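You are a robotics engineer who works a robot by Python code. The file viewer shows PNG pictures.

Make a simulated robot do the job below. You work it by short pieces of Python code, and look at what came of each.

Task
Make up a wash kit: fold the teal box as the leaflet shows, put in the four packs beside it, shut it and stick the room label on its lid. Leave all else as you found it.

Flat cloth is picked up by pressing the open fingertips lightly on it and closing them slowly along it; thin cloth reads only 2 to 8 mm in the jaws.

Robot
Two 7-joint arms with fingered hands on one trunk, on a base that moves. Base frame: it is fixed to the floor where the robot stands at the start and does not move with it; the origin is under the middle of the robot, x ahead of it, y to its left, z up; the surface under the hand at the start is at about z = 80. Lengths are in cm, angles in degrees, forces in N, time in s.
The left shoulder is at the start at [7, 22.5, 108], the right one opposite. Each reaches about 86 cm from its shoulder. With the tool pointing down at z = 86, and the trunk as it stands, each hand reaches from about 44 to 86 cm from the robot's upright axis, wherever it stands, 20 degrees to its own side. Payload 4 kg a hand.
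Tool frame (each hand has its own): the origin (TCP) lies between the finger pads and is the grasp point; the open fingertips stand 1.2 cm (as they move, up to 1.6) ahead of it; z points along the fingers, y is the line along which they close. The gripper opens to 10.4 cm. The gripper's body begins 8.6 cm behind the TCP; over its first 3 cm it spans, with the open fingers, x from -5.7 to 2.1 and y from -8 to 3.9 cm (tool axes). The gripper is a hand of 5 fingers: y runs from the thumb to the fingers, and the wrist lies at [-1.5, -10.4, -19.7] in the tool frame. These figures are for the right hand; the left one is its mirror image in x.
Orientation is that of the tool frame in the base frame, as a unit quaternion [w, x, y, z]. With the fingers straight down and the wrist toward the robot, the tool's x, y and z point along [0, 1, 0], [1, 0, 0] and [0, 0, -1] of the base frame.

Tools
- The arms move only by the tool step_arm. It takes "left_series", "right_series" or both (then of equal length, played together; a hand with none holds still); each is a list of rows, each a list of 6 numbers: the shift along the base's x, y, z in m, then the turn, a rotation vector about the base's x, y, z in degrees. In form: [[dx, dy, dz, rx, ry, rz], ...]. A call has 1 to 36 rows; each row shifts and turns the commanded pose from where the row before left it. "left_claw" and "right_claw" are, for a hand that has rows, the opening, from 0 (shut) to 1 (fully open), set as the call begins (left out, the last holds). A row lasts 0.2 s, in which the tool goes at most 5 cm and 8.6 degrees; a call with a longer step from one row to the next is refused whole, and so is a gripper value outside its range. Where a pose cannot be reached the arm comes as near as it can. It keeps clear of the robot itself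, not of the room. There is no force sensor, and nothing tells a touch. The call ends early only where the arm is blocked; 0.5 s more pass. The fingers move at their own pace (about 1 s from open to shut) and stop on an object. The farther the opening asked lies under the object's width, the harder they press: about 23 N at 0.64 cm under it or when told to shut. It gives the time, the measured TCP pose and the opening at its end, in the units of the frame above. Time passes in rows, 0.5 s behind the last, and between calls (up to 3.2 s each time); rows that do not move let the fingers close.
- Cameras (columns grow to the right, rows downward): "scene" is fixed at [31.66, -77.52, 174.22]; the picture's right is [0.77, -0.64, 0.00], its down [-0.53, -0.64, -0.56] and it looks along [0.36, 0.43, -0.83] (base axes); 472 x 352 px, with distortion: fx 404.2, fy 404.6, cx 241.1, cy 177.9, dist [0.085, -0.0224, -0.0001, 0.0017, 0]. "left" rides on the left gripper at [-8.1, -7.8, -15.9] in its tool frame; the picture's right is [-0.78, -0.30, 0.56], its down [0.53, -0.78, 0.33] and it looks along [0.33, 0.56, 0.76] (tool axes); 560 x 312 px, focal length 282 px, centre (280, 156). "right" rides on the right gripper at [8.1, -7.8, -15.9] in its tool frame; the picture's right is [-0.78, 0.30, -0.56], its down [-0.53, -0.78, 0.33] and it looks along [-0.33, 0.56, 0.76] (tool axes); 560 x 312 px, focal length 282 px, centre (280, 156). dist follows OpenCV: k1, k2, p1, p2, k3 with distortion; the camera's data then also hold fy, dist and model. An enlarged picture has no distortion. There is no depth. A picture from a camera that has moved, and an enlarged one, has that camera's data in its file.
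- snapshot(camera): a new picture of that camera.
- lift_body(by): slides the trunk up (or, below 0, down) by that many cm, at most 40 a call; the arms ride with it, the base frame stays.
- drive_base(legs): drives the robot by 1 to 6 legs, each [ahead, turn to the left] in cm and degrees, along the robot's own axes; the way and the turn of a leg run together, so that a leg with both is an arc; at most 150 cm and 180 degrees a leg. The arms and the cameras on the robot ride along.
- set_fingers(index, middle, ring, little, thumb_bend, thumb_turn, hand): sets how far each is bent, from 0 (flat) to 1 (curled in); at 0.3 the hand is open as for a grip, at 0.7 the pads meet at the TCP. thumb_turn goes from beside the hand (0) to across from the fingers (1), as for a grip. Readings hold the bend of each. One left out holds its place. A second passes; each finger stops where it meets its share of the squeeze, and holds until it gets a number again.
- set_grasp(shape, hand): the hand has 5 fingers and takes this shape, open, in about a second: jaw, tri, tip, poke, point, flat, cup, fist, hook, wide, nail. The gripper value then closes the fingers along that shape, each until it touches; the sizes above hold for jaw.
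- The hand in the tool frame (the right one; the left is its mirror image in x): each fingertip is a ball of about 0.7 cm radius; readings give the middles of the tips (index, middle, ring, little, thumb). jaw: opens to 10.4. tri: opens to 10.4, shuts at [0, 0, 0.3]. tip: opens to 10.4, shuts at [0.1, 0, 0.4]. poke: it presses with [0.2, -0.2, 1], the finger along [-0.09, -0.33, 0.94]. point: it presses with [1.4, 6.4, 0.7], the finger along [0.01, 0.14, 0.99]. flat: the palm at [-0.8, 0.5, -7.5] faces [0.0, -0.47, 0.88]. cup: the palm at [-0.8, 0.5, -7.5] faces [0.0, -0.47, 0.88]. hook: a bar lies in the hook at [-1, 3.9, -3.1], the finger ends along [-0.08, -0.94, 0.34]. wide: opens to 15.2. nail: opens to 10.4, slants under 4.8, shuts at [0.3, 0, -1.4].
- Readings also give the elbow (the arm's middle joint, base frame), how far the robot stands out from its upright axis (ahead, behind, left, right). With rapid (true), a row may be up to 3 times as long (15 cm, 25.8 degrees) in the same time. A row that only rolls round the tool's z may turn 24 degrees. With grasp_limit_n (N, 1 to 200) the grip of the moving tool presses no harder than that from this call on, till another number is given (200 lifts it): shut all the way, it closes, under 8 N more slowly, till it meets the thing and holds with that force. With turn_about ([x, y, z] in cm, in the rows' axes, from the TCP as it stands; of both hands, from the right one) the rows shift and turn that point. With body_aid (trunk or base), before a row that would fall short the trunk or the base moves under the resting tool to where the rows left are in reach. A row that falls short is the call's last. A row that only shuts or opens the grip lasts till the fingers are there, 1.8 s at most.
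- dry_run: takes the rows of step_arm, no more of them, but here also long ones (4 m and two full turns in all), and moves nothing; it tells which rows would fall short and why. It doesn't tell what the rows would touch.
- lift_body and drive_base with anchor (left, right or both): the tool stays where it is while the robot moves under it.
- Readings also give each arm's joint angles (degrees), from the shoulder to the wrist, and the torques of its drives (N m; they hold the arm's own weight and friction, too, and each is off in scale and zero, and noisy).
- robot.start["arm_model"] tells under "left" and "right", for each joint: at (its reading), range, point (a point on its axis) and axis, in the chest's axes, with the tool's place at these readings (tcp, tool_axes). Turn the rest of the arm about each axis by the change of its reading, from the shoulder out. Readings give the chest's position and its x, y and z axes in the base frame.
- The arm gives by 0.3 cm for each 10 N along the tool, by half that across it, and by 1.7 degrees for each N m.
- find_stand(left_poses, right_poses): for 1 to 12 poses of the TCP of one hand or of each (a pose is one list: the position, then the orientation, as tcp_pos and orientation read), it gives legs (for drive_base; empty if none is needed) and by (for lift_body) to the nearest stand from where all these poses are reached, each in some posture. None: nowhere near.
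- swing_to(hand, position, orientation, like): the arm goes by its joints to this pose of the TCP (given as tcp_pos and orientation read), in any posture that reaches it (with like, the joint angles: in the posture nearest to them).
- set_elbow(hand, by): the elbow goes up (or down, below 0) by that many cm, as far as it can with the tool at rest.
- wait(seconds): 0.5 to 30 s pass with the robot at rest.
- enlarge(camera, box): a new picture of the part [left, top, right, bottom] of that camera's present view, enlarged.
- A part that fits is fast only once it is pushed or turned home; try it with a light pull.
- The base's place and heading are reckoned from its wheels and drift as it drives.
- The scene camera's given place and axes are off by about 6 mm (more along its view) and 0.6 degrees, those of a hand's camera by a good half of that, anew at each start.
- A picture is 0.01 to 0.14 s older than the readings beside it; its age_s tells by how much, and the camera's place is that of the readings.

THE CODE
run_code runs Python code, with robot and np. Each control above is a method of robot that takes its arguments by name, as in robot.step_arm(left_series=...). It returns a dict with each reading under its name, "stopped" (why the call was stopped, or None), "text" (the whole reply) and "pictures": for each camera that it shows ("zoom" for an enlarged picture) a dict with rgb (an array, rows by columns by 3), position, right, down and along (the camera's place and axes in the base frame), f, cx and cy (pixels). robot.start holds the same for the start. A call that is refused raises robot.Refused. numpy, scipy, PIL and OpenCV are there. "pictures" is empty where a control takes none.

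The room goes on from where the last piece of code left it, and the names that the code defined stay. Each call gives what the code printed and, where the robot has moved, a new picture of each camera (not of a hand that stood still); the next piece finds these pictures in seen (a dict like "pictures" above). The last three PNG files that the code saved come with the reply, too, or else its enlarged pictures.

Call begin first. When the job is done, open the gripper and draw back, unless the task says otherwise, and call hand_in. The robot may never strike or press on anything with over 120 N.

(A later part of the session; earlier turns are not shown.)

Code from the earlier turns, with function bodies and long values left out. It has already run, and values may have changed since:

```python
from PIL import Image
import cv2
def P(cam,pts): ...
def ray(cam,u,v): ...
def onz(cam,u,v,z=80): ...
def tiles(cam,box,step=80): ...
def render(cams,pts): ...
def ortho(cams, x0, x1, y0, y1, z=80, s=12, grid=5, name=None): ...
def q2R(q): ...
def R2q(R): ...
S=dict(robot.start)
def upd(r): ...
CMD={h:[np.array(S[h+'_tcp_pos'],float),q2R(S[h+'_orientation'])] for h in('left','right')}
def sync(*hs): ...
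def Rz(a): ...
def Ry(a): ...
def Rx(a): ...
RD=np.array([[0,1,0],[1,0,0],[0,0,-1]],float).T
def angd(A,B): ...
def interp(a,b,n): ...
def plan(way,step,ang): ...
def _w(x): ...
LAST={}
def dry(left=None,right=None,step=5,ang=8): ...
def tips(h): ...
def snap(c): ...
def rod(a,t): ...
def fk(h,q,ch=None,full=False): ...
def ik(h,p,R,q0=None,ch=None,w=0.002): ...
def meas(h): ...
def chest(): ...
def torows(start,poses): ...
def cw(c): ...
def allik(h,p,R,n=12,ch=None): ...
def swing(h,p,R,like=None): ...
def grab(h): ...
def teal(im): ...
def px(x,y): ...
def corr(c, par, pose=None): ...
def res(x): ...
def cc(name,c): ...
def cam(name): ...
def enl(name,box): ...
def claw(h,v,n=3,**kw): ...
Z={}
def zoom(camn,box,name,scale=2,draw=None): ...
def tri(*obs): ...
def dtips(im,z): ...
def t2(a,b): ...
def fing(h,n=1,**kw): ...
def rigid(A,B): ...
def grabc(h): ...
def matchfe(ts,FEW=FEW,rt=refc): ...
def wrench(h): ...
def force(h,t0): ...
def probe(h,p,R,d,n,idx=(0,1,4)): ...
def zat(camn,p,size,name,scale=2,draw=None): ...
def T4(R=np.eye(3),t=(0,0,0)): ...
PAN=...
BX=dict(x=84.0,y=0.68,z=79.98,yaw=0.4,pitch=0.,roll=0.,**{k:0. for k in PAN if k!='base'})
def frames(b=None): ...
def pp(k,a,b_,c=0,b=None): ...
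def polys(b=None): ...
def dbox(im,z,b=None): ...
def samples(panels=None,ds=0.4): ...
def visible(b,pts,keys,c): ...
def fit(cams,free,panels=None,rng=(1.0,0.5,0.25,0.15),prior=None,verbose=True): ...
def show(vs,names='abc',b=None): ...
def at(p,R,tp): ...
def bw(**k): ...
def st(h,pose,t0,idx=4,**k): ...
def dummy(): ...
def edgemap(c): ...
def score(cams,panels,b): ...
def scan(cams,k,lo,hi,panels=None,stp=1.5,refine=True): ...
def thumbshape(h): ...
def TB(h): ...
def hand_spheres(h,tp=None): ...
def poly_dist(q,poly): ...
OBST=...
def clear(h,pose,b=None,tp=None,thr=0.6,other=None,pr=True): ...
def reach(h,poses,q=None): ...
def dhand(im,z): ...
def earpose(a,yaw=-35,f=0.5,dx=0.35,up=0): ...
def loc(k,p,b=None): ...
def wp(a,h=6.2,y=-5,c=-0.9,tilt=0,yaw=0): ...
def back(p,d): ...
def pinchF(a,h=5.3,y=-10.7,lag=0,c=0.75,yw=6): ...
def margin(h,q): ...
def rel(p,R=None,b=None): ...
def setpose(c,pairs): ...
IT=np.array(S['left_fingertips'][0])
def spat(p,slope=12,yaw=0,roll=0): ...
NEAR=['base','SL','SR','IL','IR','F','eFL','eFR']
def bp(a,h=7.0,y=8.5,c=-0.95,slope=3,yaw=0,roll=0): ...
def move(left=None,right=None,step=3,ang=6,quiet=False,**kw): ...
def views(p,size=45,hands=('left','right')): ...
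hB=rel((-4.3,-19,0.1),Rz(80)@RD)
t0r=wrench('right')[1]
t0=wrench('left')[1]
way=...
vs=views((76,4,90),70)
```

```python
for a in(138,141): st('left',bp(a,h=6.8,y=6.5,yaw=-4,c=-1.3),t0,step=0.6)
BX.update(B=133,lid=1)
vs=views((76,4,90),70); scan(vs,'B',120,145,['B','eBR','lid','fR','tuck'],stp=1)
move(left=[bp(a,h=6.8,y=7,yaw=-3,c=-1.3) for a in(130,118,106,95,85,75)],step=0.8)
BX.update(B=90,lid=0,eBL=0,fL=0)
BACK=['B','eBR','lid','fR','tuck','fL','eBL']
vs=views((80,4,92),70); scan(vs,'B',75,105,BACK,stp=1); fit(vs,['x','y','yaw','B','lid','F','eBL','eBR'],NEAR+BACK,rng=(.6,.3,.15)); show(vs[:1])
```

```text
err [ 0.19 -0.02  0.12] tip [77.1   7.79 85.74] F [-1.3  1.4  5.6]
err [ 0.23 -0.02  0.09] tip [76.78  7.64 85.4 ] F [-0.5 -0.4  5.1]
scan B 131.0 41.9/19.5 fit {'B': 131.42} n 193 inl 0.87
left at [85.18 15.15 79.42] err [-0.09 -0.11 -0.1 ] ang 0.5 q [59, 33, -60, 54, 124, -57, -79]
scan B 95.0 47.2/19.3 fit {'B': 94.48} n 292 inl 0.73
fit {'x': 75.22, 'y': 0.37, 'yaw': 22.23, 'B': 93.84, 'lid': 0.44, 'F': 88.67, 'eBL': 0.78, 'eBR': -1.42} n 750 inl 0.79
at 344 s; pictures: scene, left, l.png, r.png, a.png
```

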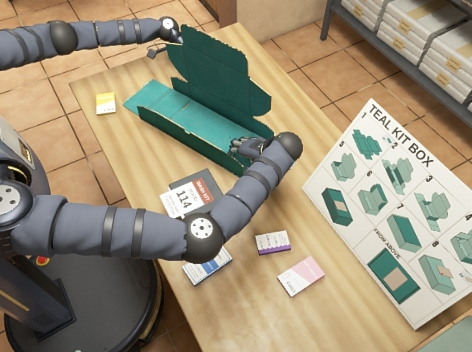

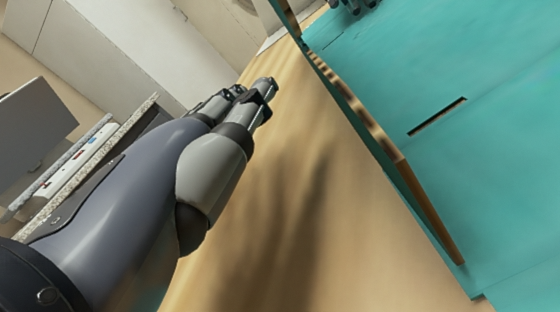

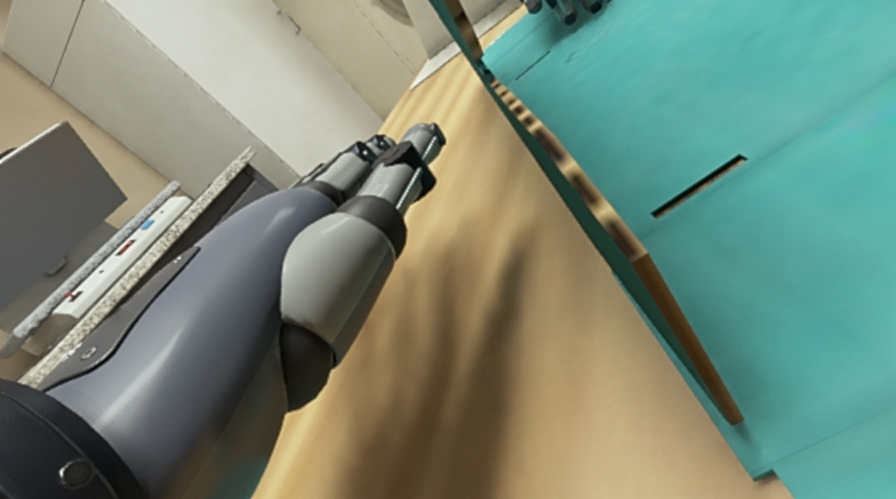

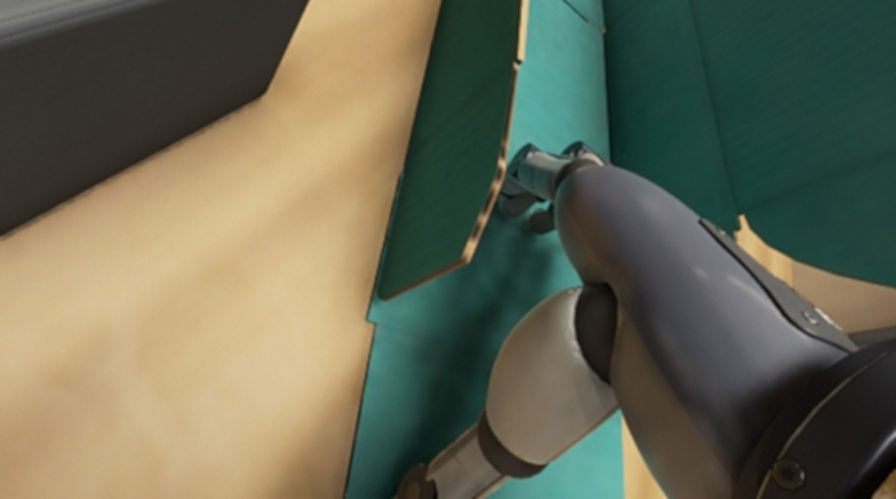

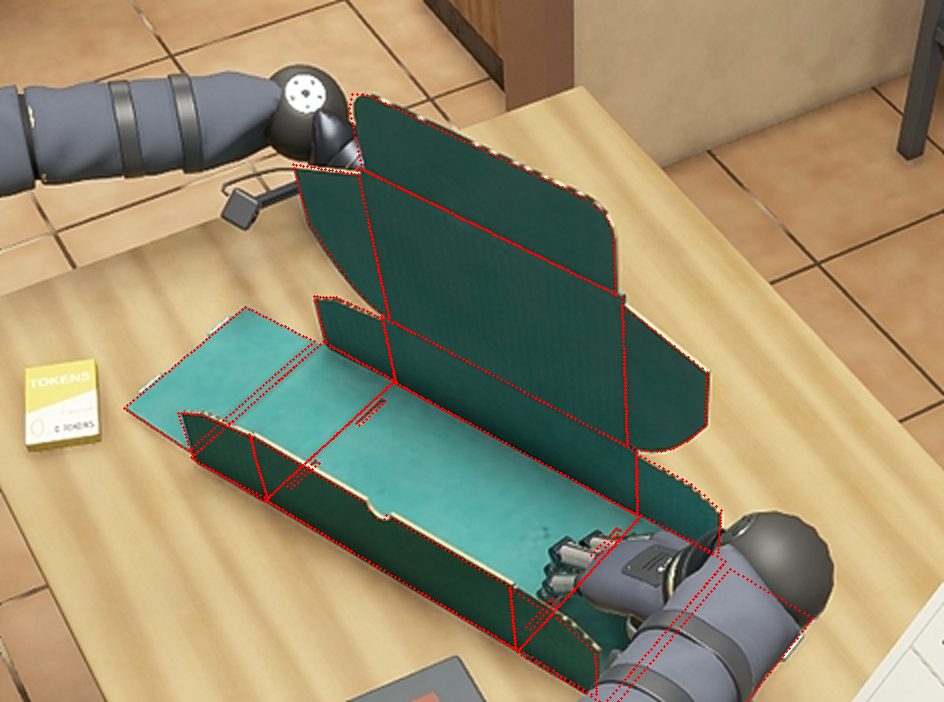

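```python
move(left=[bp(75,y=15,yaw=2,c=-1.5),bp(75,y=23,yaw=6,c=-1.5)],step=2)
move(left=at(rel((9.5,24,9)),Rz(BX['yaw']-85)@Ry(-5)@RD,IT),step=2)
upd(robot.set_grasp(hand='left',shape='point')); fing('left',3,index=0.0); print(S['left_bend'],S['left_fingertips'])
def earp(h,k,e,s_=5.3,hh=3.8,yaw=None,c=-1.0,pitch=0):
    sg=1 if k[-1]=='L' else -1; sy=sg if k[1]=='F' else -sg
    yaw=-90*sg if yaw is None else yaw
    return at(pp(k,s_,hh*sy,c,b=bw(**{k:e})),Rz(BX['yaw']+yaw)@Ry(pitch)@RD,S[h+'_fingertips'][0])
for k,yw in(('eBL',-88),('eFL',-80)):
    for e in(-8,20,50,90,128):
        p=earp('left',k,e,yaw=yw); print(k,e,end=': '); clear('left',p,bw(**{k:max(e,0)},**({'eBL':88} if k=='eFL' else {})),thr=0.7)
    reach('left',[earp('left',k,e,yaw=yw) for e in(-8,60,128)])
```

```text
left at [78.83 30.54 79.61] err [ 0.15  0.09 -0.06] ang 0.4 q [48, 56, -54, 69, 132, -55, -81]
left at [71.82 34.83 85.98] err [ 0.11  0.   -0.05] ang 0.2 q [59, 70, -60, 89, 113, -63, -56]
[0.0, 1.0, 1.0, 0.99, 0.99, 0.87] [[-1.2, 9.57, -2.44], [0.95, -0.71, -5.72], [2.48, -0.99, -6.25], [3.71, -0.92, -6.63], [-1.8, 3.11, -2.66]]
eBL -8: 
eBL 20: indT/eBL:0.2 ind3/eBL:0.5 ind2/eBL:0.6
eBL 50: indT/eBL:0.2
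eBL 90: indT/eBL:0.2
eBL 128: indT/eBL:0.2
  ik [ 56.  58. -58.  86.  99. -65. -48.] e 0.0 a 0.0 elbow [ 42.  49. 101.]
  ik [ 50.  61. -56. 101.  94. -61. -38.] e 0.0 a 0.0 elbow [ 40.  51. 101.]
  ik [ 54.  53. -59. 100.  87. -61. -29.] e 0.0 a 0.0 elbow [44. 48. 99.]
eFL -8: 
eFL 20: indT/eFL:0.2 ind3/eFL:0.5
eFL 50: indT/eFL:0.2
eFL 90: indT/eFL:0.2
eFL 128: indT/eFL:0.2 ind3/eFL:0.7
  ik [ 40.  78. -59. 134.  74. -47.  -5.] e 0.0 a 0.0 elbow [ 32.  55. 105.]
  ik [ 44.  71. -56. 122.  80. -52. -13.] e 0.0 a 0.0 elbow [ 35.  53. 103.]
  ik [ 50.  59. -60. 118.  73. -57.  -5.] e 0.0 a 0.0 elbow [ 41.  50. 100.]
at 353 s; pictures: scene, left
```

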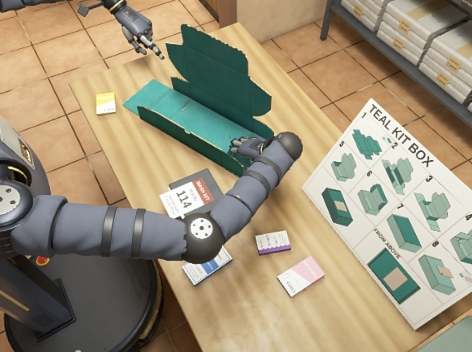

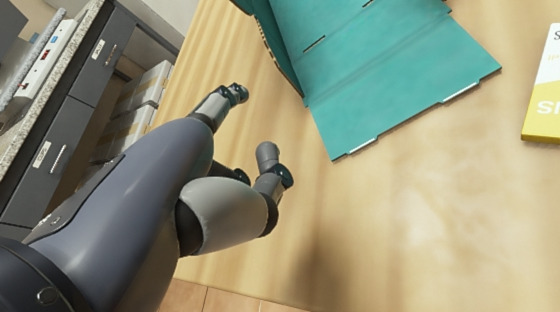

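```python
def off(p,d): return (p[0]+Rz(BX['yaw'])@np.array(d,float),p[1])
EARS=['eFL','eFR','eBL','eBR']
def state(vs,keys=(),base=True):
    pn=[k for k in PAN]
    for k,lo,hi in keys: scan(vs,k,lo,hi,{'F':['F','eFL','eFR'],'B':BACK}.get(k),refine=False)
    fit(vs,(['x','y','yaw'] if base else [])+['F','B','lid']+EARS+[k for k,_,_ in keys if k not in EARS+['F','B','lid']],pn,rng=(.6,.3,.15))
k='eBL'; yw=-88
p=earp('left',k,-12,yaw=yw)
move(left=[off(p,(0,5,0.5)),p],step=1.5)
t0=wrench('left')[1]
move(left=[earp('left',k,e,yaw=yw) for e in range(0,91,10)],step=0.7); print(force('left',t0))
move(left=[earp('left',k,e,yaw=yw) for e in (100,110,118,126)],step=0.7); print(force('left',t0))
BX[k]=120; vs=views((76,8,86),50); state(vs,[(k,100,135)]); show(vs[:1],'c')
move(left=[earp('left',k,e,yaw=yw) for e in (110,90,70,55)],step=1)
move(left=off(CMD['left'],(0,6,1)),step=2)
vs=views((76,8,86),50); state(vs,[(k,60,110)]); show(vs[:2])
```

```text
left at [74.77 28.97 81.36] err [-0.04  0.26 -0.11] ang 0.4 q [61, 59, -66, 85, 104, -62, -51]
left at [69.45 22.6  80.93] err [-0.04  0.36 -0.05] ang 0.4 q [60, 62, -69, 102, 95, -54, -35]
[-1.42  1.7   1.77]
left at [71.15 19.83 80.48] err [-0.    0.07 -0.15] ang 0.4 q [60, 56, -70, 99, 92, -55, -32]
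[-1.99  1.5   1.95]
scan eBL 124.0 68.5/41.5 
fit {'x': 75.25, 'y': 0.43, 'yaw': 22.07, 'F': 88.58, 'B': 87.99, 'lid': -0.86, 'eFL': -3.92, 'eFR': 1.92, 'eBL': 122.39, 'eBR': 0.13} n 718 inl 0.81
left at [70.58 26.12 81.15] err [ 0.16  0.12 -0.13] ang 0.4 q [58, 63, -66, 97, 100, -57, -42]
left at [68.27 31.74 82.2 ] err [ 0.1   0.18 -0.08] ang 0.5 q [55, 71, -64, 98, 107, -58, -51]
scan eBL 81.0 66.5/32.6 
fit {'x': 75.26, 'y': 0.36, 'yaw': 22.1, 'F': 88.71, 'B': 86.52, 'lid': -0.01, 'eFL': -3.61, 'eFR': 3.91, 'eBL': 80.03, 'eBR': 0.95} n 681 inl 0.80
at 365 s; pictures: scene, left, r.png, a.png, b.png
```

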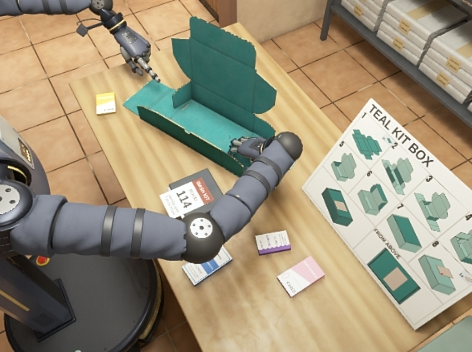

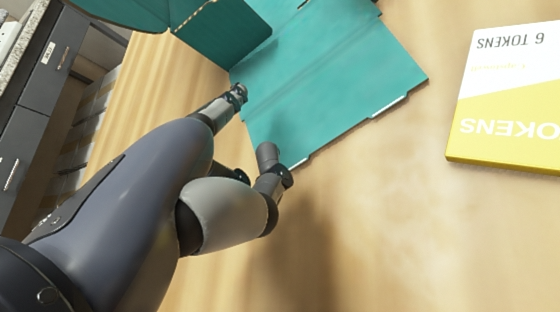

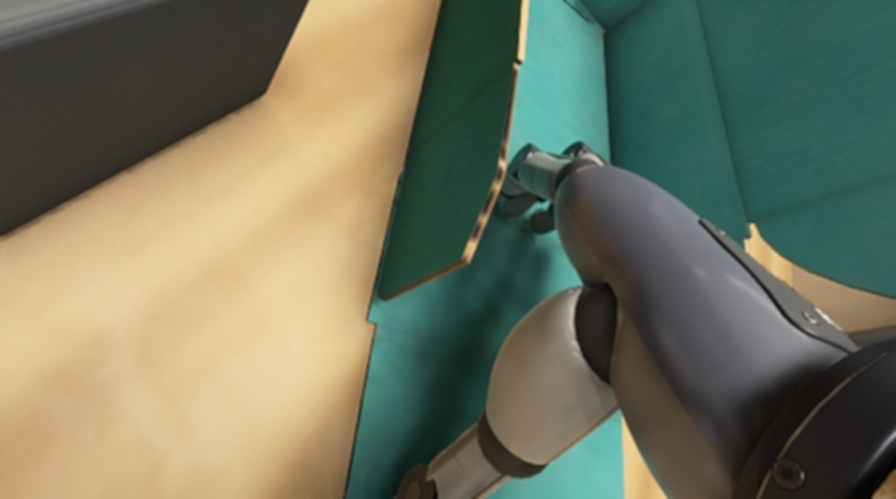

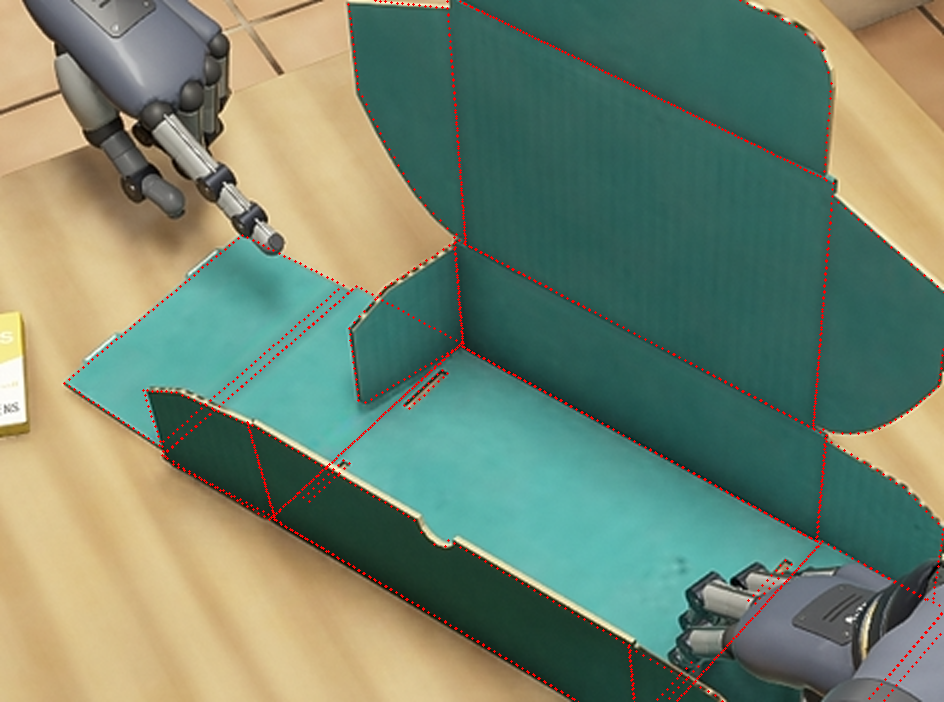

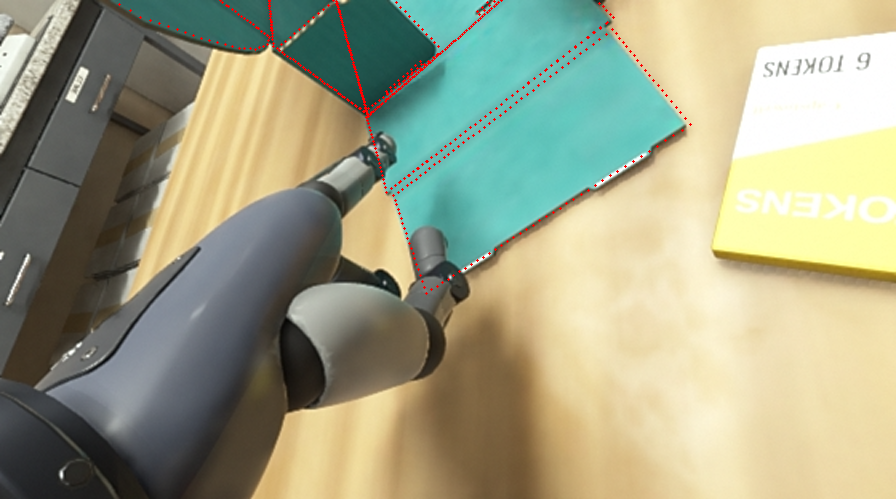

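```python
def tipat(h,p,yaw,pitch=0,i=0): return at(p,Rz(BX['yaw']+yaw)@Ry(pitch)@RD,S[h+'_fingertips'][i])
def wallp(a): return tipat('left',pp('B',5.0,9.5,-1.0,b=bw(B=a)),-92)
clear('left',wallp(86),thr=0.8); clear('left',wallp(93),bw(B=92),thr=0.8)
p=wallp(75)
move(left=[off(p,(0,9,0.5)),p],step=1.5)
t0=wrench('left')[1]
for a in(84,88,92,95): st('left',wallp(a),t0,idx=0,step=0.5)
vs=views((76,8,86),60); state(vs,[('B',80,100)])
move(left=wallp(72),step=0.5)
vs=views((76,8,86),60); state(vs,[('B',80,100)])
upd(robot.wait(seconds=10))
vs=views((76,8,86),60); state(vs,[('B',80,100)]); show(vs[:1])
```

```text
ind2/B:0.1 ind3/B:0.1 indT/B:0.2 ind2/eBL:0.2 ind3/eBL:0.3 ind2/fL:0.7 ind1/fL:0.7
indT/B:0.1 ind2/B:0.1 ind3/B:0.1 ind2/eBL:0.2 ind3/eBL:0.2 ind2/fL:0.7 ind1/fL:0.7
left at [78.6  22.59 81.84] err [ 0.02  0.08 -0.07] ang 0.5 q [66, 47, -68, 77, 101, -64, -50]
err [ 0.12  0.07 -0.04] tip [80.24 12.68 84.85] F [ 0.5 -0.2 -0.3]
err [0.05 0.18 0.02] tip [79.85 12.66 85.  ] F [0.5 0.6 1. ]
err [ 0.    0.15 -0.1 ] tip [79.5  12.51 84.95] F [0.6 0.3 0.2]
err [ 0.15  0.07 -0.03] tip [79.49 12.51 84.86] F [0.5 0.7 0.7]
scan B 92.0 45.4/18.5 
fit {'x': 75.27, 'y': 0.42, 'yaw': 22.05, 'F': 88.34, 'B': 92.66, 'lid': -0.88, 'eFL': -3.73, 'eFR': 5.01, 'eBL': 79.88, 'eBR': 0.5} n 757 inl 0.80
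left at [78.92 22.56 81.78] err [ 0.18  0.1  -0.21] ang 0.5 q [66, 46, -67, 76, 101, -65, -50]
scan B 93.5 40.7/17.0 
fit {'x': 75.27, 'y': 0.42, 'yaw': 22.04, 'F': 88.32, 'B': 92.62, 'lid': -0.81, 'eFL': -3.75, 'eFR': 5.07, 'eBL': 79.98, 'eBR': 0.58} n 745 inl 0.82
scan B 92.0 41.8/16.6 
fit {'x': 75.27, 'y': 0.43, 'yaw': 22.02, 'F': 88.29, 'B': 92.4, 'lid': -0.51, 'eFL': -3.82, 'eFR': 5.18, 'eBL': 79.91, 'eBR': 0.77} n 747 inl 0.81
at 382 s; pictures: scene, left, l.png, r.png, a.png
```

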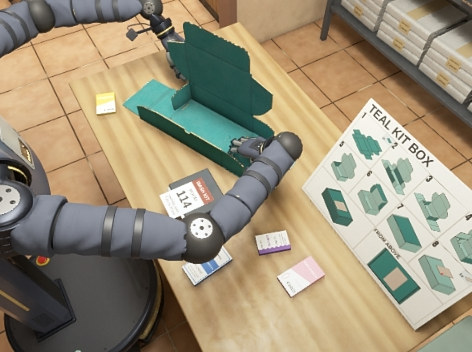

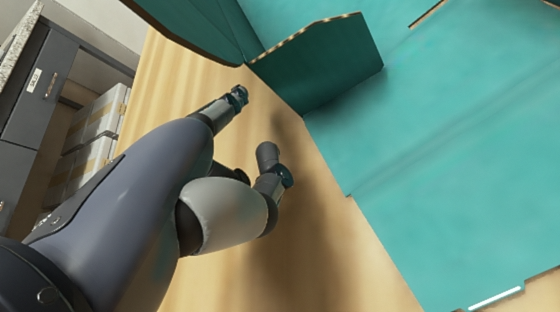

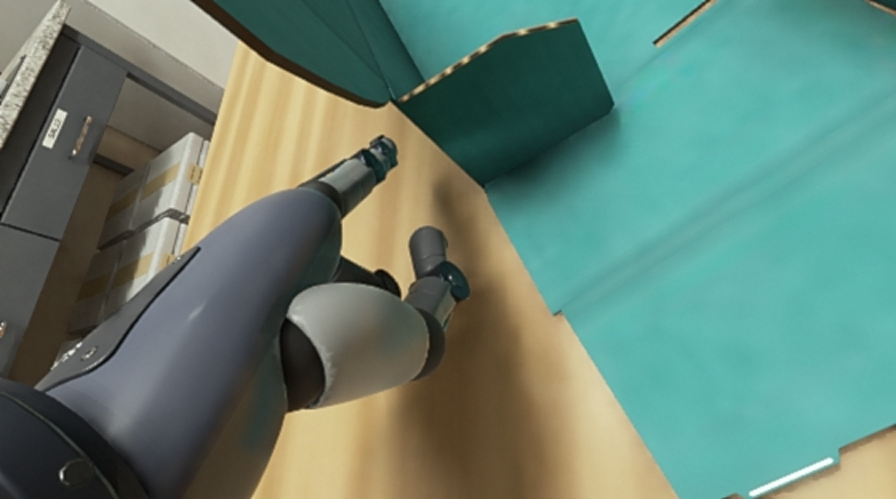

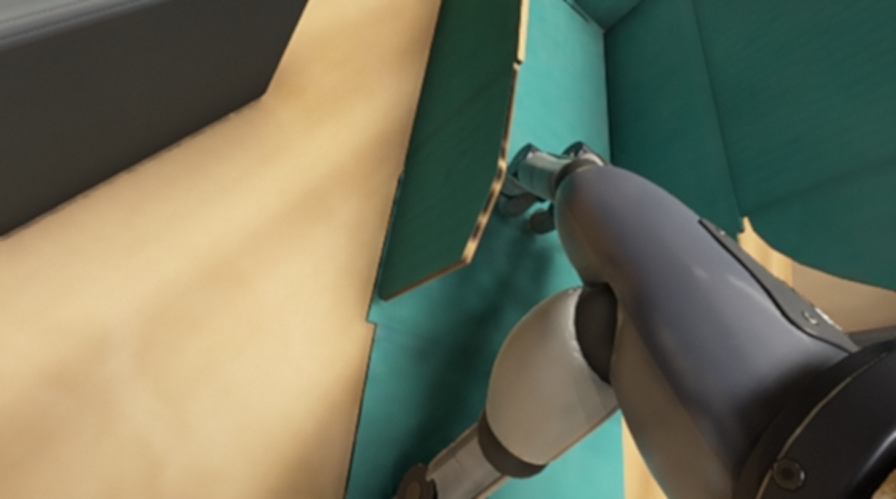

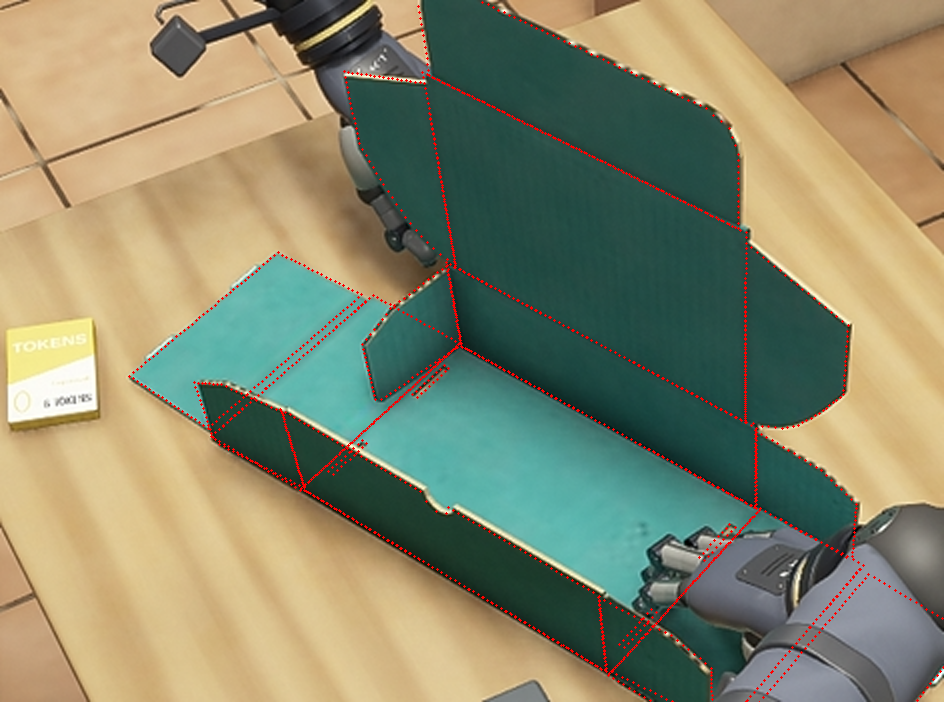

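```python
def foldear(h,k,yw,start,top,hh=3.2):
    p=earp(h,k,start-12,yaw=yw,hh=hh); sg=1 if h=='left' else -1
    move(**{h:[off(p,(0,5*sg,0.5)),p]},step=1.5,quiet=True)
    move(**{h:[earp(h,k,e,yaw=yw,hh=hh) for e in list(np.arange(start,top,10))+[top]]},step=0.7)
    BX[k]=top-4; vs=views(rel((0,8*sg,5)),55); state(vs,[(k,top-20,top+8),('B',78,96),('F',78,96)])
    move(**{h:[earp(h,k,e,yaw=yw,hh=hh) for e in (top-12,110,95,80,68)]},step=0.8,quiet=True)
    move(**{h:off(CMD[h],(0,9*sg,1))},step=2,quiet=True)
    vs=views(rel((0,8*sg,5)),55); state(vs,[(k,60,110),('B',78,96),('F',78,96)]); return vs
move(left=off(CMD['left'],(0,10,0)),step=2,quiet=True)
move(left=off(CMD['left'],(-5,0,0)),step=2,quiet=True)
vs=foldear('left','eBL',-88,80,139)
p=earp('left','eFL',-16,yaw=-80,hh=3.2); clear('left',off(p,(0,5,0.5)),thr=1)
move(left=[off(CMD['left'],(0,3,3)),off(p,(0,6,3))],step=2)
vs=foldear('left','eFL',-80,-4,139)
show(vs[:2])
```

```text
left at [72.28 18.87 80.65] err [0.   0.06 0.11] ang 0.5 q [61, 53, -69, 97, 91, -56, -32]
scan eBL 141.5 79.0/38.5 
scan B 88.5 36.9/20.0 
scan F 87.0 47.0/39.3 
fit {'x': 75.27, 'y': 0.43, 'yaw': 22.06, 'F': 88.55, 'B': 87.57, 'lid': -0.43, 'eFL': -3.41, 'eFR': 4.72, 'eBL': 138.66, 'eBR': 0.43} n 734 inl 0.82
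scan eBL 96.0 61.6/26.7 
scan B 87.0 32.4/17.5 
scan F 88.5 46.0/36.8 
fit {'x': 75.29, 'y': 0.39, 'yaw': 22.01, 'F': 88.5, 'B': 87.09, 'lid': -0.32, 'eFL': -3.73, 'eFR': 4.64, 'eBL': 95.4, 'eBR': 0.9} n 708 inl 0.78
th3/tokens:0.9 th2/tokens:0.9
left at [53.22 26.47 83.31] err [-0.09  0.17 -0.3 ] ang 0.7 q [46, 93, -67, 135, 91, -39, -23]
left at [64.64 15.78 80.59] err [-0.14  0.12 -0.19] ang 0.4 q [57, 60, -70, 118, 73, -52, -3]
scan eFL 135.5 56.9/34.7 
scan B 87.0 32.9/19.1 
scan F 82.5 48.0/34.6 
fit {'x': 75.3, 'y': 0.4, 'yaw': 22.04, 'F': 84.06, 'B': 87.55, 'lid': -1.05, 'eFL': 132.75, 'eFR': 1.13, 'eBL': 95.62, 'eBR': -0.38} n 748 inl 0.84
scan eFL 96.0 54.6/19.6 
scan B 88.5 36.3/20.0 
scan F 82.5 47.9/34.9 
fit {'x': 75.29, 'y': 0.42, 'yaw': 22.0, 'F': 84.24, 'B': 87.21, 'lid': -0.59, 'eFL': 95.1, 'eFR': 1.24, 'eBL': 95.32, 'eBR': 0.6} n 820 inl 0.86
at 410 s; pictures: scene, left, r.png, a.png, b.png
```

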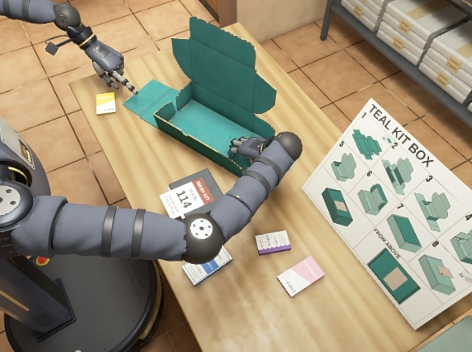

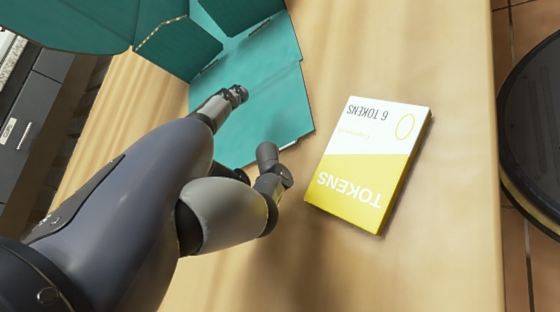

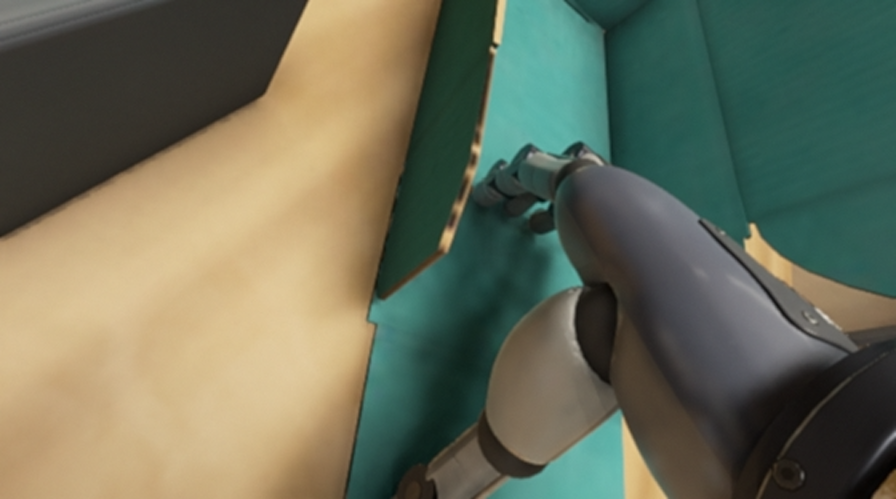

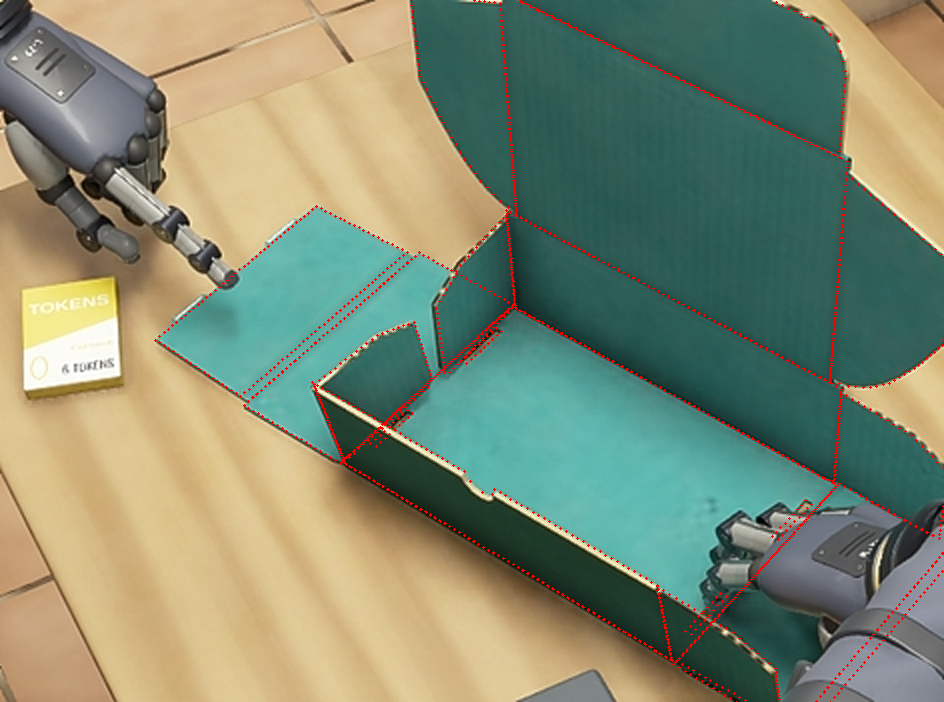

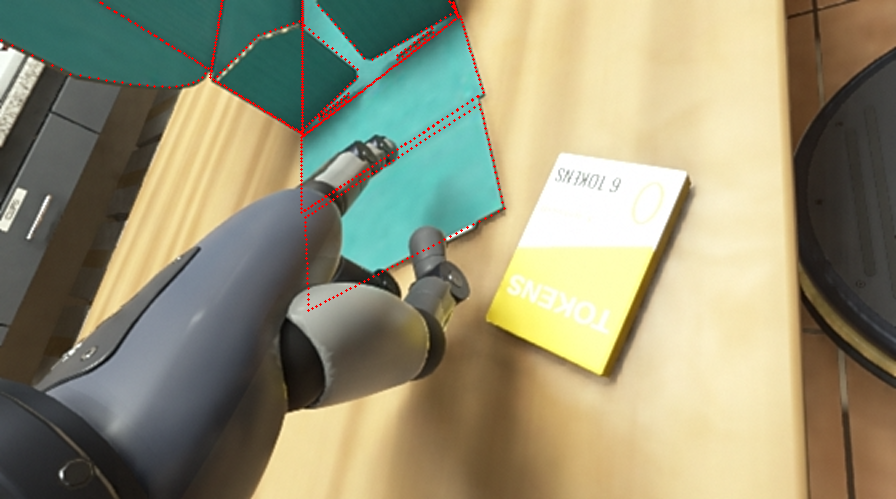

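```python
move(left=[off(CMD['left'],(3,2,7))],right=[off(CMD['right'],(0,0,3))],step=1.5)
move(right=[off(CMD['right'],(0,-5,9))],step=2)
upd(robot.set_grasp(hand='left',shape='jaw')); claw('left',0.8,n=6)
hL=rel((-1,21,1.4),Rz(-80)@RD); clear('left',hL)
move(left=[off(hL,(0,0,8)),off(hL,(0,0,1.5))],step=2); move(left=off(hL,(0,0,-1.2)),step=0.6)
upd(robot.set_grasp(hand='right',shape='point')); fing('right',3,index=0.0); print(S['right_fingertips'])
for k,yw in(('eBR',85),('eFR',80)):
    for e in(-12,20,50,90,136):
        p=earp('right',k,e,yaw=yw,hh=3.2); print(k,e,end=': '); clear('right',p,bw(**{k:max(e,0)},**({'eBR':93} if k=='eFR' else {})),thr=0.7)
    p=earp('right',k,-12,yaw=yw,hh=3.2); clear('right',off(p,(0,-5,0.5)),thr=1.5)
    reach('right',[off(p,(0,-5,0.5))]+[earp('right',k,e,yaw=yw) for e in(-8,60,128)])
```

```text
left at [61.09 33.24 88.98] err [-0.12  0.08 -0.  ] ang 0.5 q [56, 89, -59, 116, 110, -56, -38]
right at [ 78.6  -18.77  81.56] err [ 0.1   0.13 -0.12] ang 0.3 q [76, 36, -81, 62, 116, -77, -81]
right at [ 80.5  -23.53  90.54] err [ 0.13  0.01 -0.14] ang 0.3 q [84, 36, -78, 54, 118, -89, -83]
indT/SL:0.1 midT/SL:0.2 thT/IL:0.3 indT/table:0.3 midT/table:0.4 thT/table:0.5
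left at [66.39 19.41 82.87] err [-0.1  -0.11 -0.01] ang 0.4 q [58, 64, -67, 115, 82, -54, -12]
left at [66.45 19.36 81.46] err [-0.04 -0.16  1.28] ang 0.9 q [56, 63, -67, 114, 81, -51, -13]
[[1.08, 9.2, -2.0], [-0.9, -0.64, -5.69], [-2.4, -0.88, -6.2], [-3.68, -0.97, -6.59], [1.84, 3.1, -2.68]]
eBR -12: wrist/leaf3:-4.6 cam/leaf3:-0.1 wrist/leaf2:0.0
eBR 20: wrist/leaf3:-5.2 wrist/leaf2:-0.8 indT/eBR:0.2 ind2/eBR:0.3 ind3/eBR:0.3
eBR 50: wrist/leaf3:-4.2 wrist/leaf2:-0.7 indT/eBR:0.2 ind3/eBR:0.6
eBR 90: wrist/leaf3:-1.0 indT/eBR:0.2
eBR 136: indT/eBR:0.2 ind3/eBR:0.7
wrist/leaf3:-5.2 wrist/leaf2:-2.6 cam/leaf3:-1.2 palm/leaf2:-0.5 palm/leaf3:-0.5 th1/leaf2:0.6 th1/leaf3:0.6
  ik [  81.   12.  -74.    7.  108.  -81. -115.] e 5.6 a 17.6 elbow [ 58. -28. 107.]
  ik [  81.    9.  -72.    7.  106.  -83. -111.] e 4.3 a 13.8 elbow [ 58. -26. 107.]
  ik [  81.   10.  -72.    7.  106.  -91. -111.] e 1.7 a 5.5 elbow [ 58. -26. 107.]
  ik [  80.    6.  -63.    8.   98.  -93. -107.] e 0.3 a 0.9 elbow [ 58. -24. 106.]
eFR -12: 
eFR 20: indT/eFR:0.2 ind3/eFR:0.4 ind2/eFR:0.6
eFR 50: indT/eFR:0.2 ind3/eFR:0.7
eFR 90: indT/eFR:0.2
eFR 136: indT/eFR:0.2 ind3/eFR:0.6

  ik [ 72.  44. -72.  53. 113. -90. -96.] e 0.0 a 0.0 elbow [ 50. -44. 104.]
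  ik [ 69.  45. -70.  64. 112. -85. -87.] e 0.0 a 0.0 elbow [ 49. -45. 103.]
  ik [ 73.  33. -70.  49. 109. -88. -90.] e 0.0 a 0.0 elbow [ 53. -39. 103.]
  ik [ 71.  33. -69.  60. 108. -83. -80.] e 0.0 a 0.0 elbow [ 53. -39. 102.]
at 426 s; pictures: scene, right, left
```

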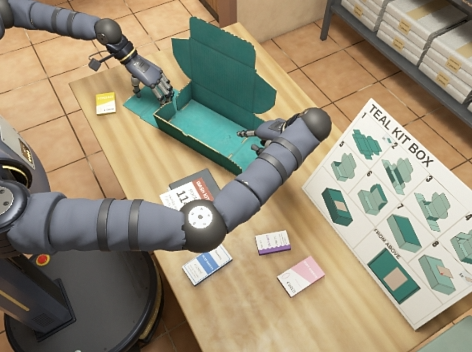

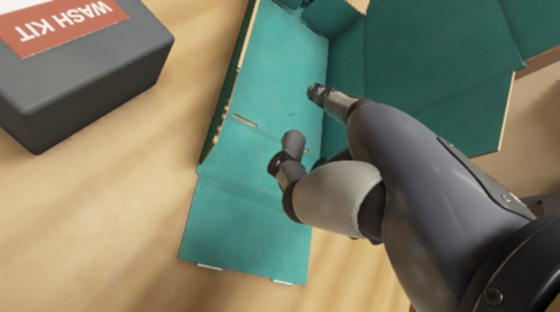

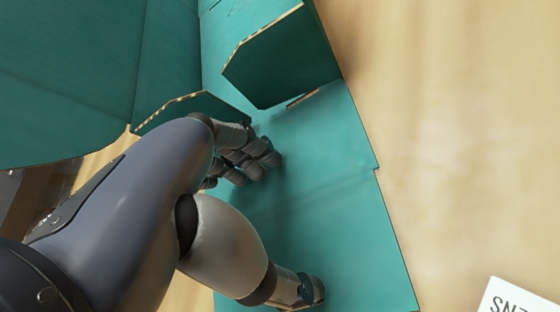

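```python
def locate(vs,pivot_rel,pw,yaws):
    def mk(w_): t=pw[:2]-(Rz(w_)@np.array(pivot_rel))[:2]; return dict(x=t[0],y=t[1],yaw=w_)
    w_=max(yaws,key=lambda w_:score(vs[:1],list(PAN),bw(**mk(w_)))); BX.update(mk(w_))
    fit(vs,['x','y','yaw'],list(PAN),rng=(1.2,.8,.4,.2))
def shiftbox(h,ways,yrel=0,over=8,release=True):
    GP=np.array([-7.65+0.3,yrel,5.5]); g=rel(GP,RD)
    claw(h,0.5); clear(h,g)
    move(**{h:[back(g,6),g]},step=2.5,ang=7,quiet=True)
    claw(h,0,n=6,grasp_limit_n=20)
    w=[rel(GP+[0,0,0.15],RD,bw(x=a,y=b_,yaw=c_)) for a,b_,c_ in [(BX['x'],BX['y'],BX['yaw'])]+ways]
    d=ways[-1][2]-BX['yaw']
    if abs(d)>4: w+=[(w[-1][0],Rz(np.sign(d)*over)@w[-1][1]),w[-1]]
    move(**{h:w},step=1,ang=2.5)
    pw=w[-1][0]
    if release:
        claw(h,0.5,n=5); move(**{h:[back(CMD[h],7),(back(CMD[h],9)[0]+[-5,0,0],None)]},step=2.5,quiet=True)
    vs=views((ways[-1][0],ways[-1][1],88),70)
    locate(vs,GP-[0.3,0,0],pw,np.arange(ways[-1][2]-14,ways[-1][2]+14,0.8)); return vs
move(left=[off(CMD['left'],(0,0,4))],step=1.5,quiet=True)
move(left=[off(CMD['left'],(-2,2,11)),rel((-10,6,15),Rz(-20)@RD)],right=[((74,-26,97),Rz(70)@RD),((68,-22,100),Rz(45)@RD)],step=2.5,ang=7)
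vs=shiftbox('left',[(76.5,5,13),(76,10,0)],yrel=2.8)
state(vs,[('B',78,96),('F',78,96)]); show(vs[:1])
```

```text
left at [63.62  2.35 94.74] err [-0.14  0.11 -0.24] ang 0.5 q [84, 24, -77, 125, 53, -107, 93]
right at [ 68.21 -22.02  99.85] err [ 0.21 -0.02 -0.15] ang 0.3 q [96, 67, -82, 116, 95, -65, 5]

left at [68.74 12.84 85.48] err [ 0.09  0.04 -0.15] ang 0.4 q [90, 44, -102, 124, 46, -76, 88]
fit {'x': 76.36, 'y': 10.5, 'yaw': 3.5} n 938 inl 0.72
scan B 87.0 51.4/24.6 
scan F 88.5 59.5/51.3 
fit {'x': 76.34, 'y': 10.49, 'yaw': 3.52, 'F': 86.81, 'B': 87.22, 'lid': -0.65, 'eFL': 99.44, 'eFR': -0.18, 'eBL': 96.34, 'eBR': 0.92} n 1013 inl 0.85
at 447 s; pictures: scene, right, left, l.png, r.png, a.png
```

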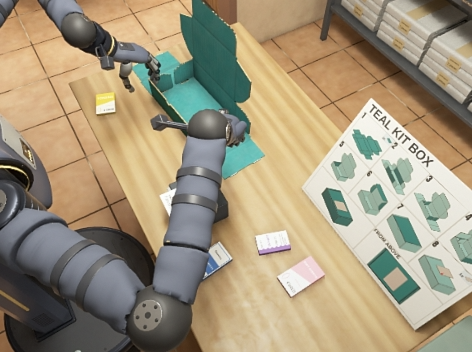

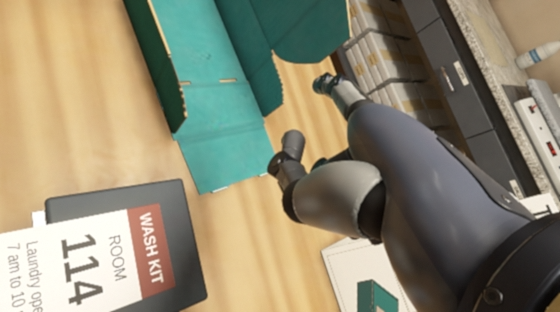

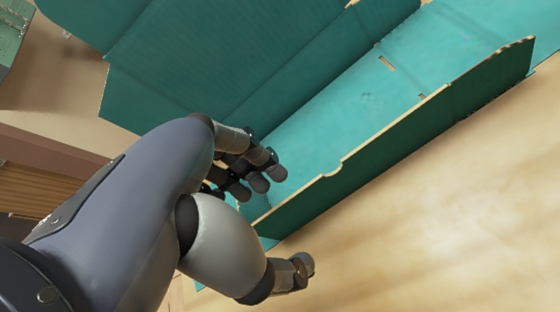

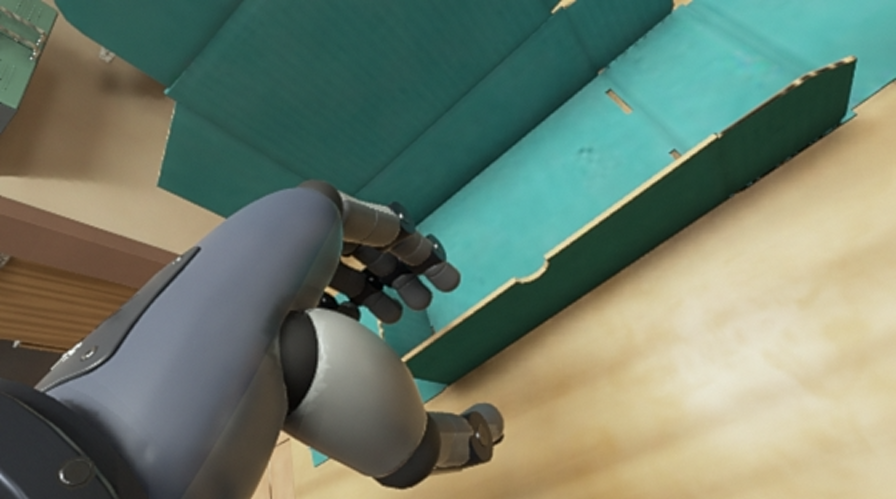

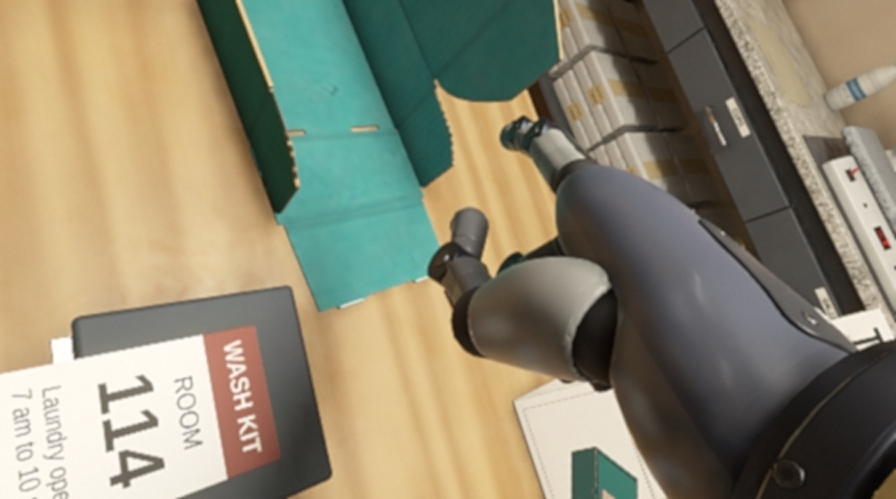

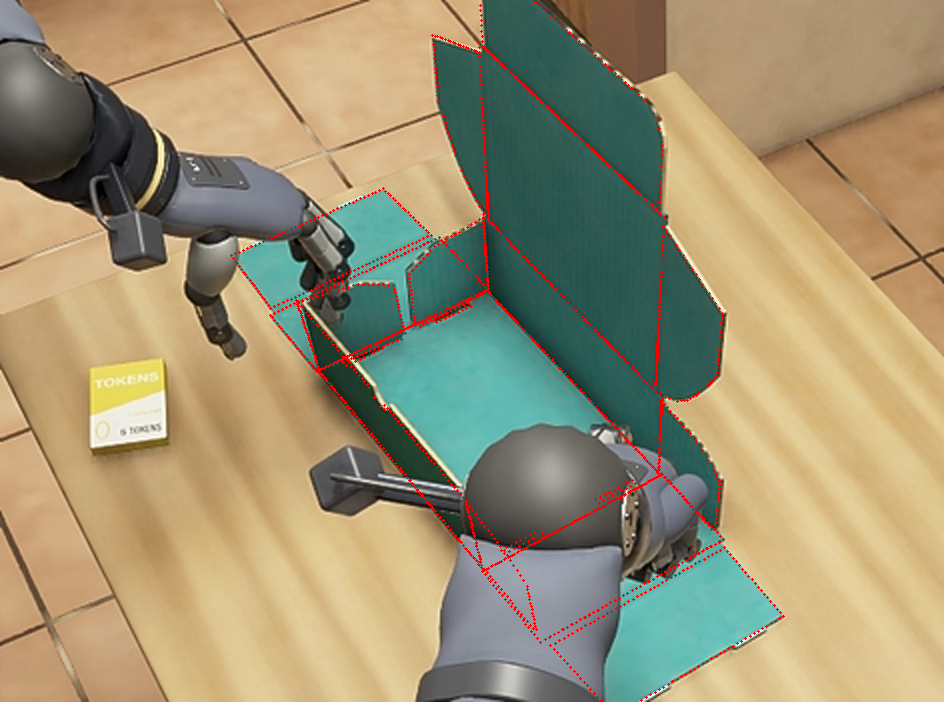

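```python
def zoom(camn,box,name,scale=2,draw=None):
    W,H=(472,352) if camn=='scene' else (560,312)
    l,t,r_,b=box; w=min(r_-l,W);h=min(b-t,H); l=min(max(l,0),W-w);t=min(max(t,0),H-h)
    z=enl(camn,[l,t,l+w,t+h])
    im=cv2.resize(np.ascontiguousarray(z['rgb']),None,fx=scale,fy=scale,interpolation=cv2.INTER_CUBIC)
    z=dict(z); z['rgb']=im; z['f']*=scale; z['cx']=(z['cx']+0.5)*scale-0.5; z['cy']=(z['cy']+0.5)*scale-0.5
    if name and not name.startswith('/tmp'):
        Z[name[0]]=z; im=im.copy()
        if draw: draw(im,z)
        Image.fromarray(im).save(name)
    return z
claw('left',0.8)
hL=rel((-1,20.5,1.4),Rz(-80)@RD); clear('left',hL); reach('left',[hL])
move(left=[off(hL,(-4,0,14)),off(hL,(0,0,8)),off(hL,(0,0,1.5))],step=2.5,ang=8); move(left=off(hL,(0,0,-1.2)),step=0.6)
for k,yw in(('eBR',80),('eFR',88)):
    for e in(-14,20,50,90,136):
        p=earp('right',k,e,yaw=yw,hh=3.2); print(k,e,end=': '); clear('right',p,bw(**{k:max(e,0)},**({'eBR':93} if k=='eFR' else {})),thr=0.7)
    p=earp('right',k,-12,yaw=yw,hh=3.2); clear('right',off(p,(0,-4,0.5)),thr=1.5)
    reach('right',[off(p,(0,-4,0.5))]+[earp('right',k,e,yaw=yw) for e in(-12,60,128)])
vs=views(rel((0,0,8)),60); state(vs); show(vs[1:2])
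```

```text
indT/SL:0.2 midT/SL:0.2 thT/IL:0.3 rinT/SL:0.4 indT/table:0.4 midT/table:0.4 thT/table:0.5
  ik [ 58.  57. -59.  80. 106. -72. -64.] e 0.0 a 0.0 elbow [ 43.  49. 102.]
left at [73.97 30.92 82.83] err [-0.11  0.02 -0.05] ang 0.5 q [79, 60, -90, 80, 121, -62, -69]
left at [74.33 30.75 81.42] err [ 0.25 -0.14  1.24] ang 1.1 q [76, 60, -88, 79, 121, -61, -70]
eBR -14: 
eBR 20: indT/eBR:0.2 ind2/eBR:0.3 ind3/eBR:0.3
eBR 50: indT/eBR:0.2 ind3/eBR:0.7
eBR 90: indT/eBR:0.2
eBR 136: indT/eBR:0.2
wrist/leaf2:-0.0 wrist/leaf3:1.4
  ik [ 74.  16. -59.  23.  97. -81. -84.] e 0.0 a 0.0 elbow [ 57. -30. 104.]
  ik [ 73.  15. -58.  29.  94. -79. -78.] e 0.0 a 0.0 elbow [ 57. -30. 103.]
  ik [ 66.  30. -62.  63.  96. -73. -60.] e 0.0 a 0.0 elbow [ 53. -38. 100.]
  ik [ 66.  26. -65.  66.  93. -70. -52.] e 0.0 a 0.0 elbow [ 54. -35. 100.]
eFR -14: th1/disp:-1.1 th3/disp:-1.0 th2/disp:-1.0 palm/disp:-0.2 ind1/disp:0.2
eFR 20: indT/eFR:0.2 ind3/eFR:0.4 ind2/eFR:0.6
eFR 50: indT/eFR:0.2
eFR 90: indT/eFR:0.2
eFR 136: indT/eFR:0.2
th3/disp:-0.8 th2/disp:-0.8 th1/disp:-0.6 thT/disp:-0.5 palm/disp:-0.1 ind1/disp:0.0 ind2/disp:0.3
  ik [ 61.  53. -68.  92. 105. -69. -61.] e 0.0 a 0.0 elbow [ 45. -48. 102.]
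  ik [ 60.  48. -66.  95. 100. -69. -55.] e 0.0 a 0.0 elbow [ 46. -46. 100.]
  ik [ 64.  38. -66.  79. 100. -73. -60.] e 0.0 a 0.0 elbow [ 50. -42. 100.]
  ik [ 65.  31. -68.  77.  97. -71. -54.] e 0.0 a 0.0 elbow [ 53. -38. 100.]
fit {'x': 76.37, 'y': 10.53, 'yaw': 3.43, 'F': 90.68, 'B': 87.53, 'lid': -1.02, 'eFL': 94.65, 'eFR': -0.95, 'eBL': 95.88, 'eBR': 0.66} n 871 inl 0.76
at 453 s; pictures: scene, left, a.png
```

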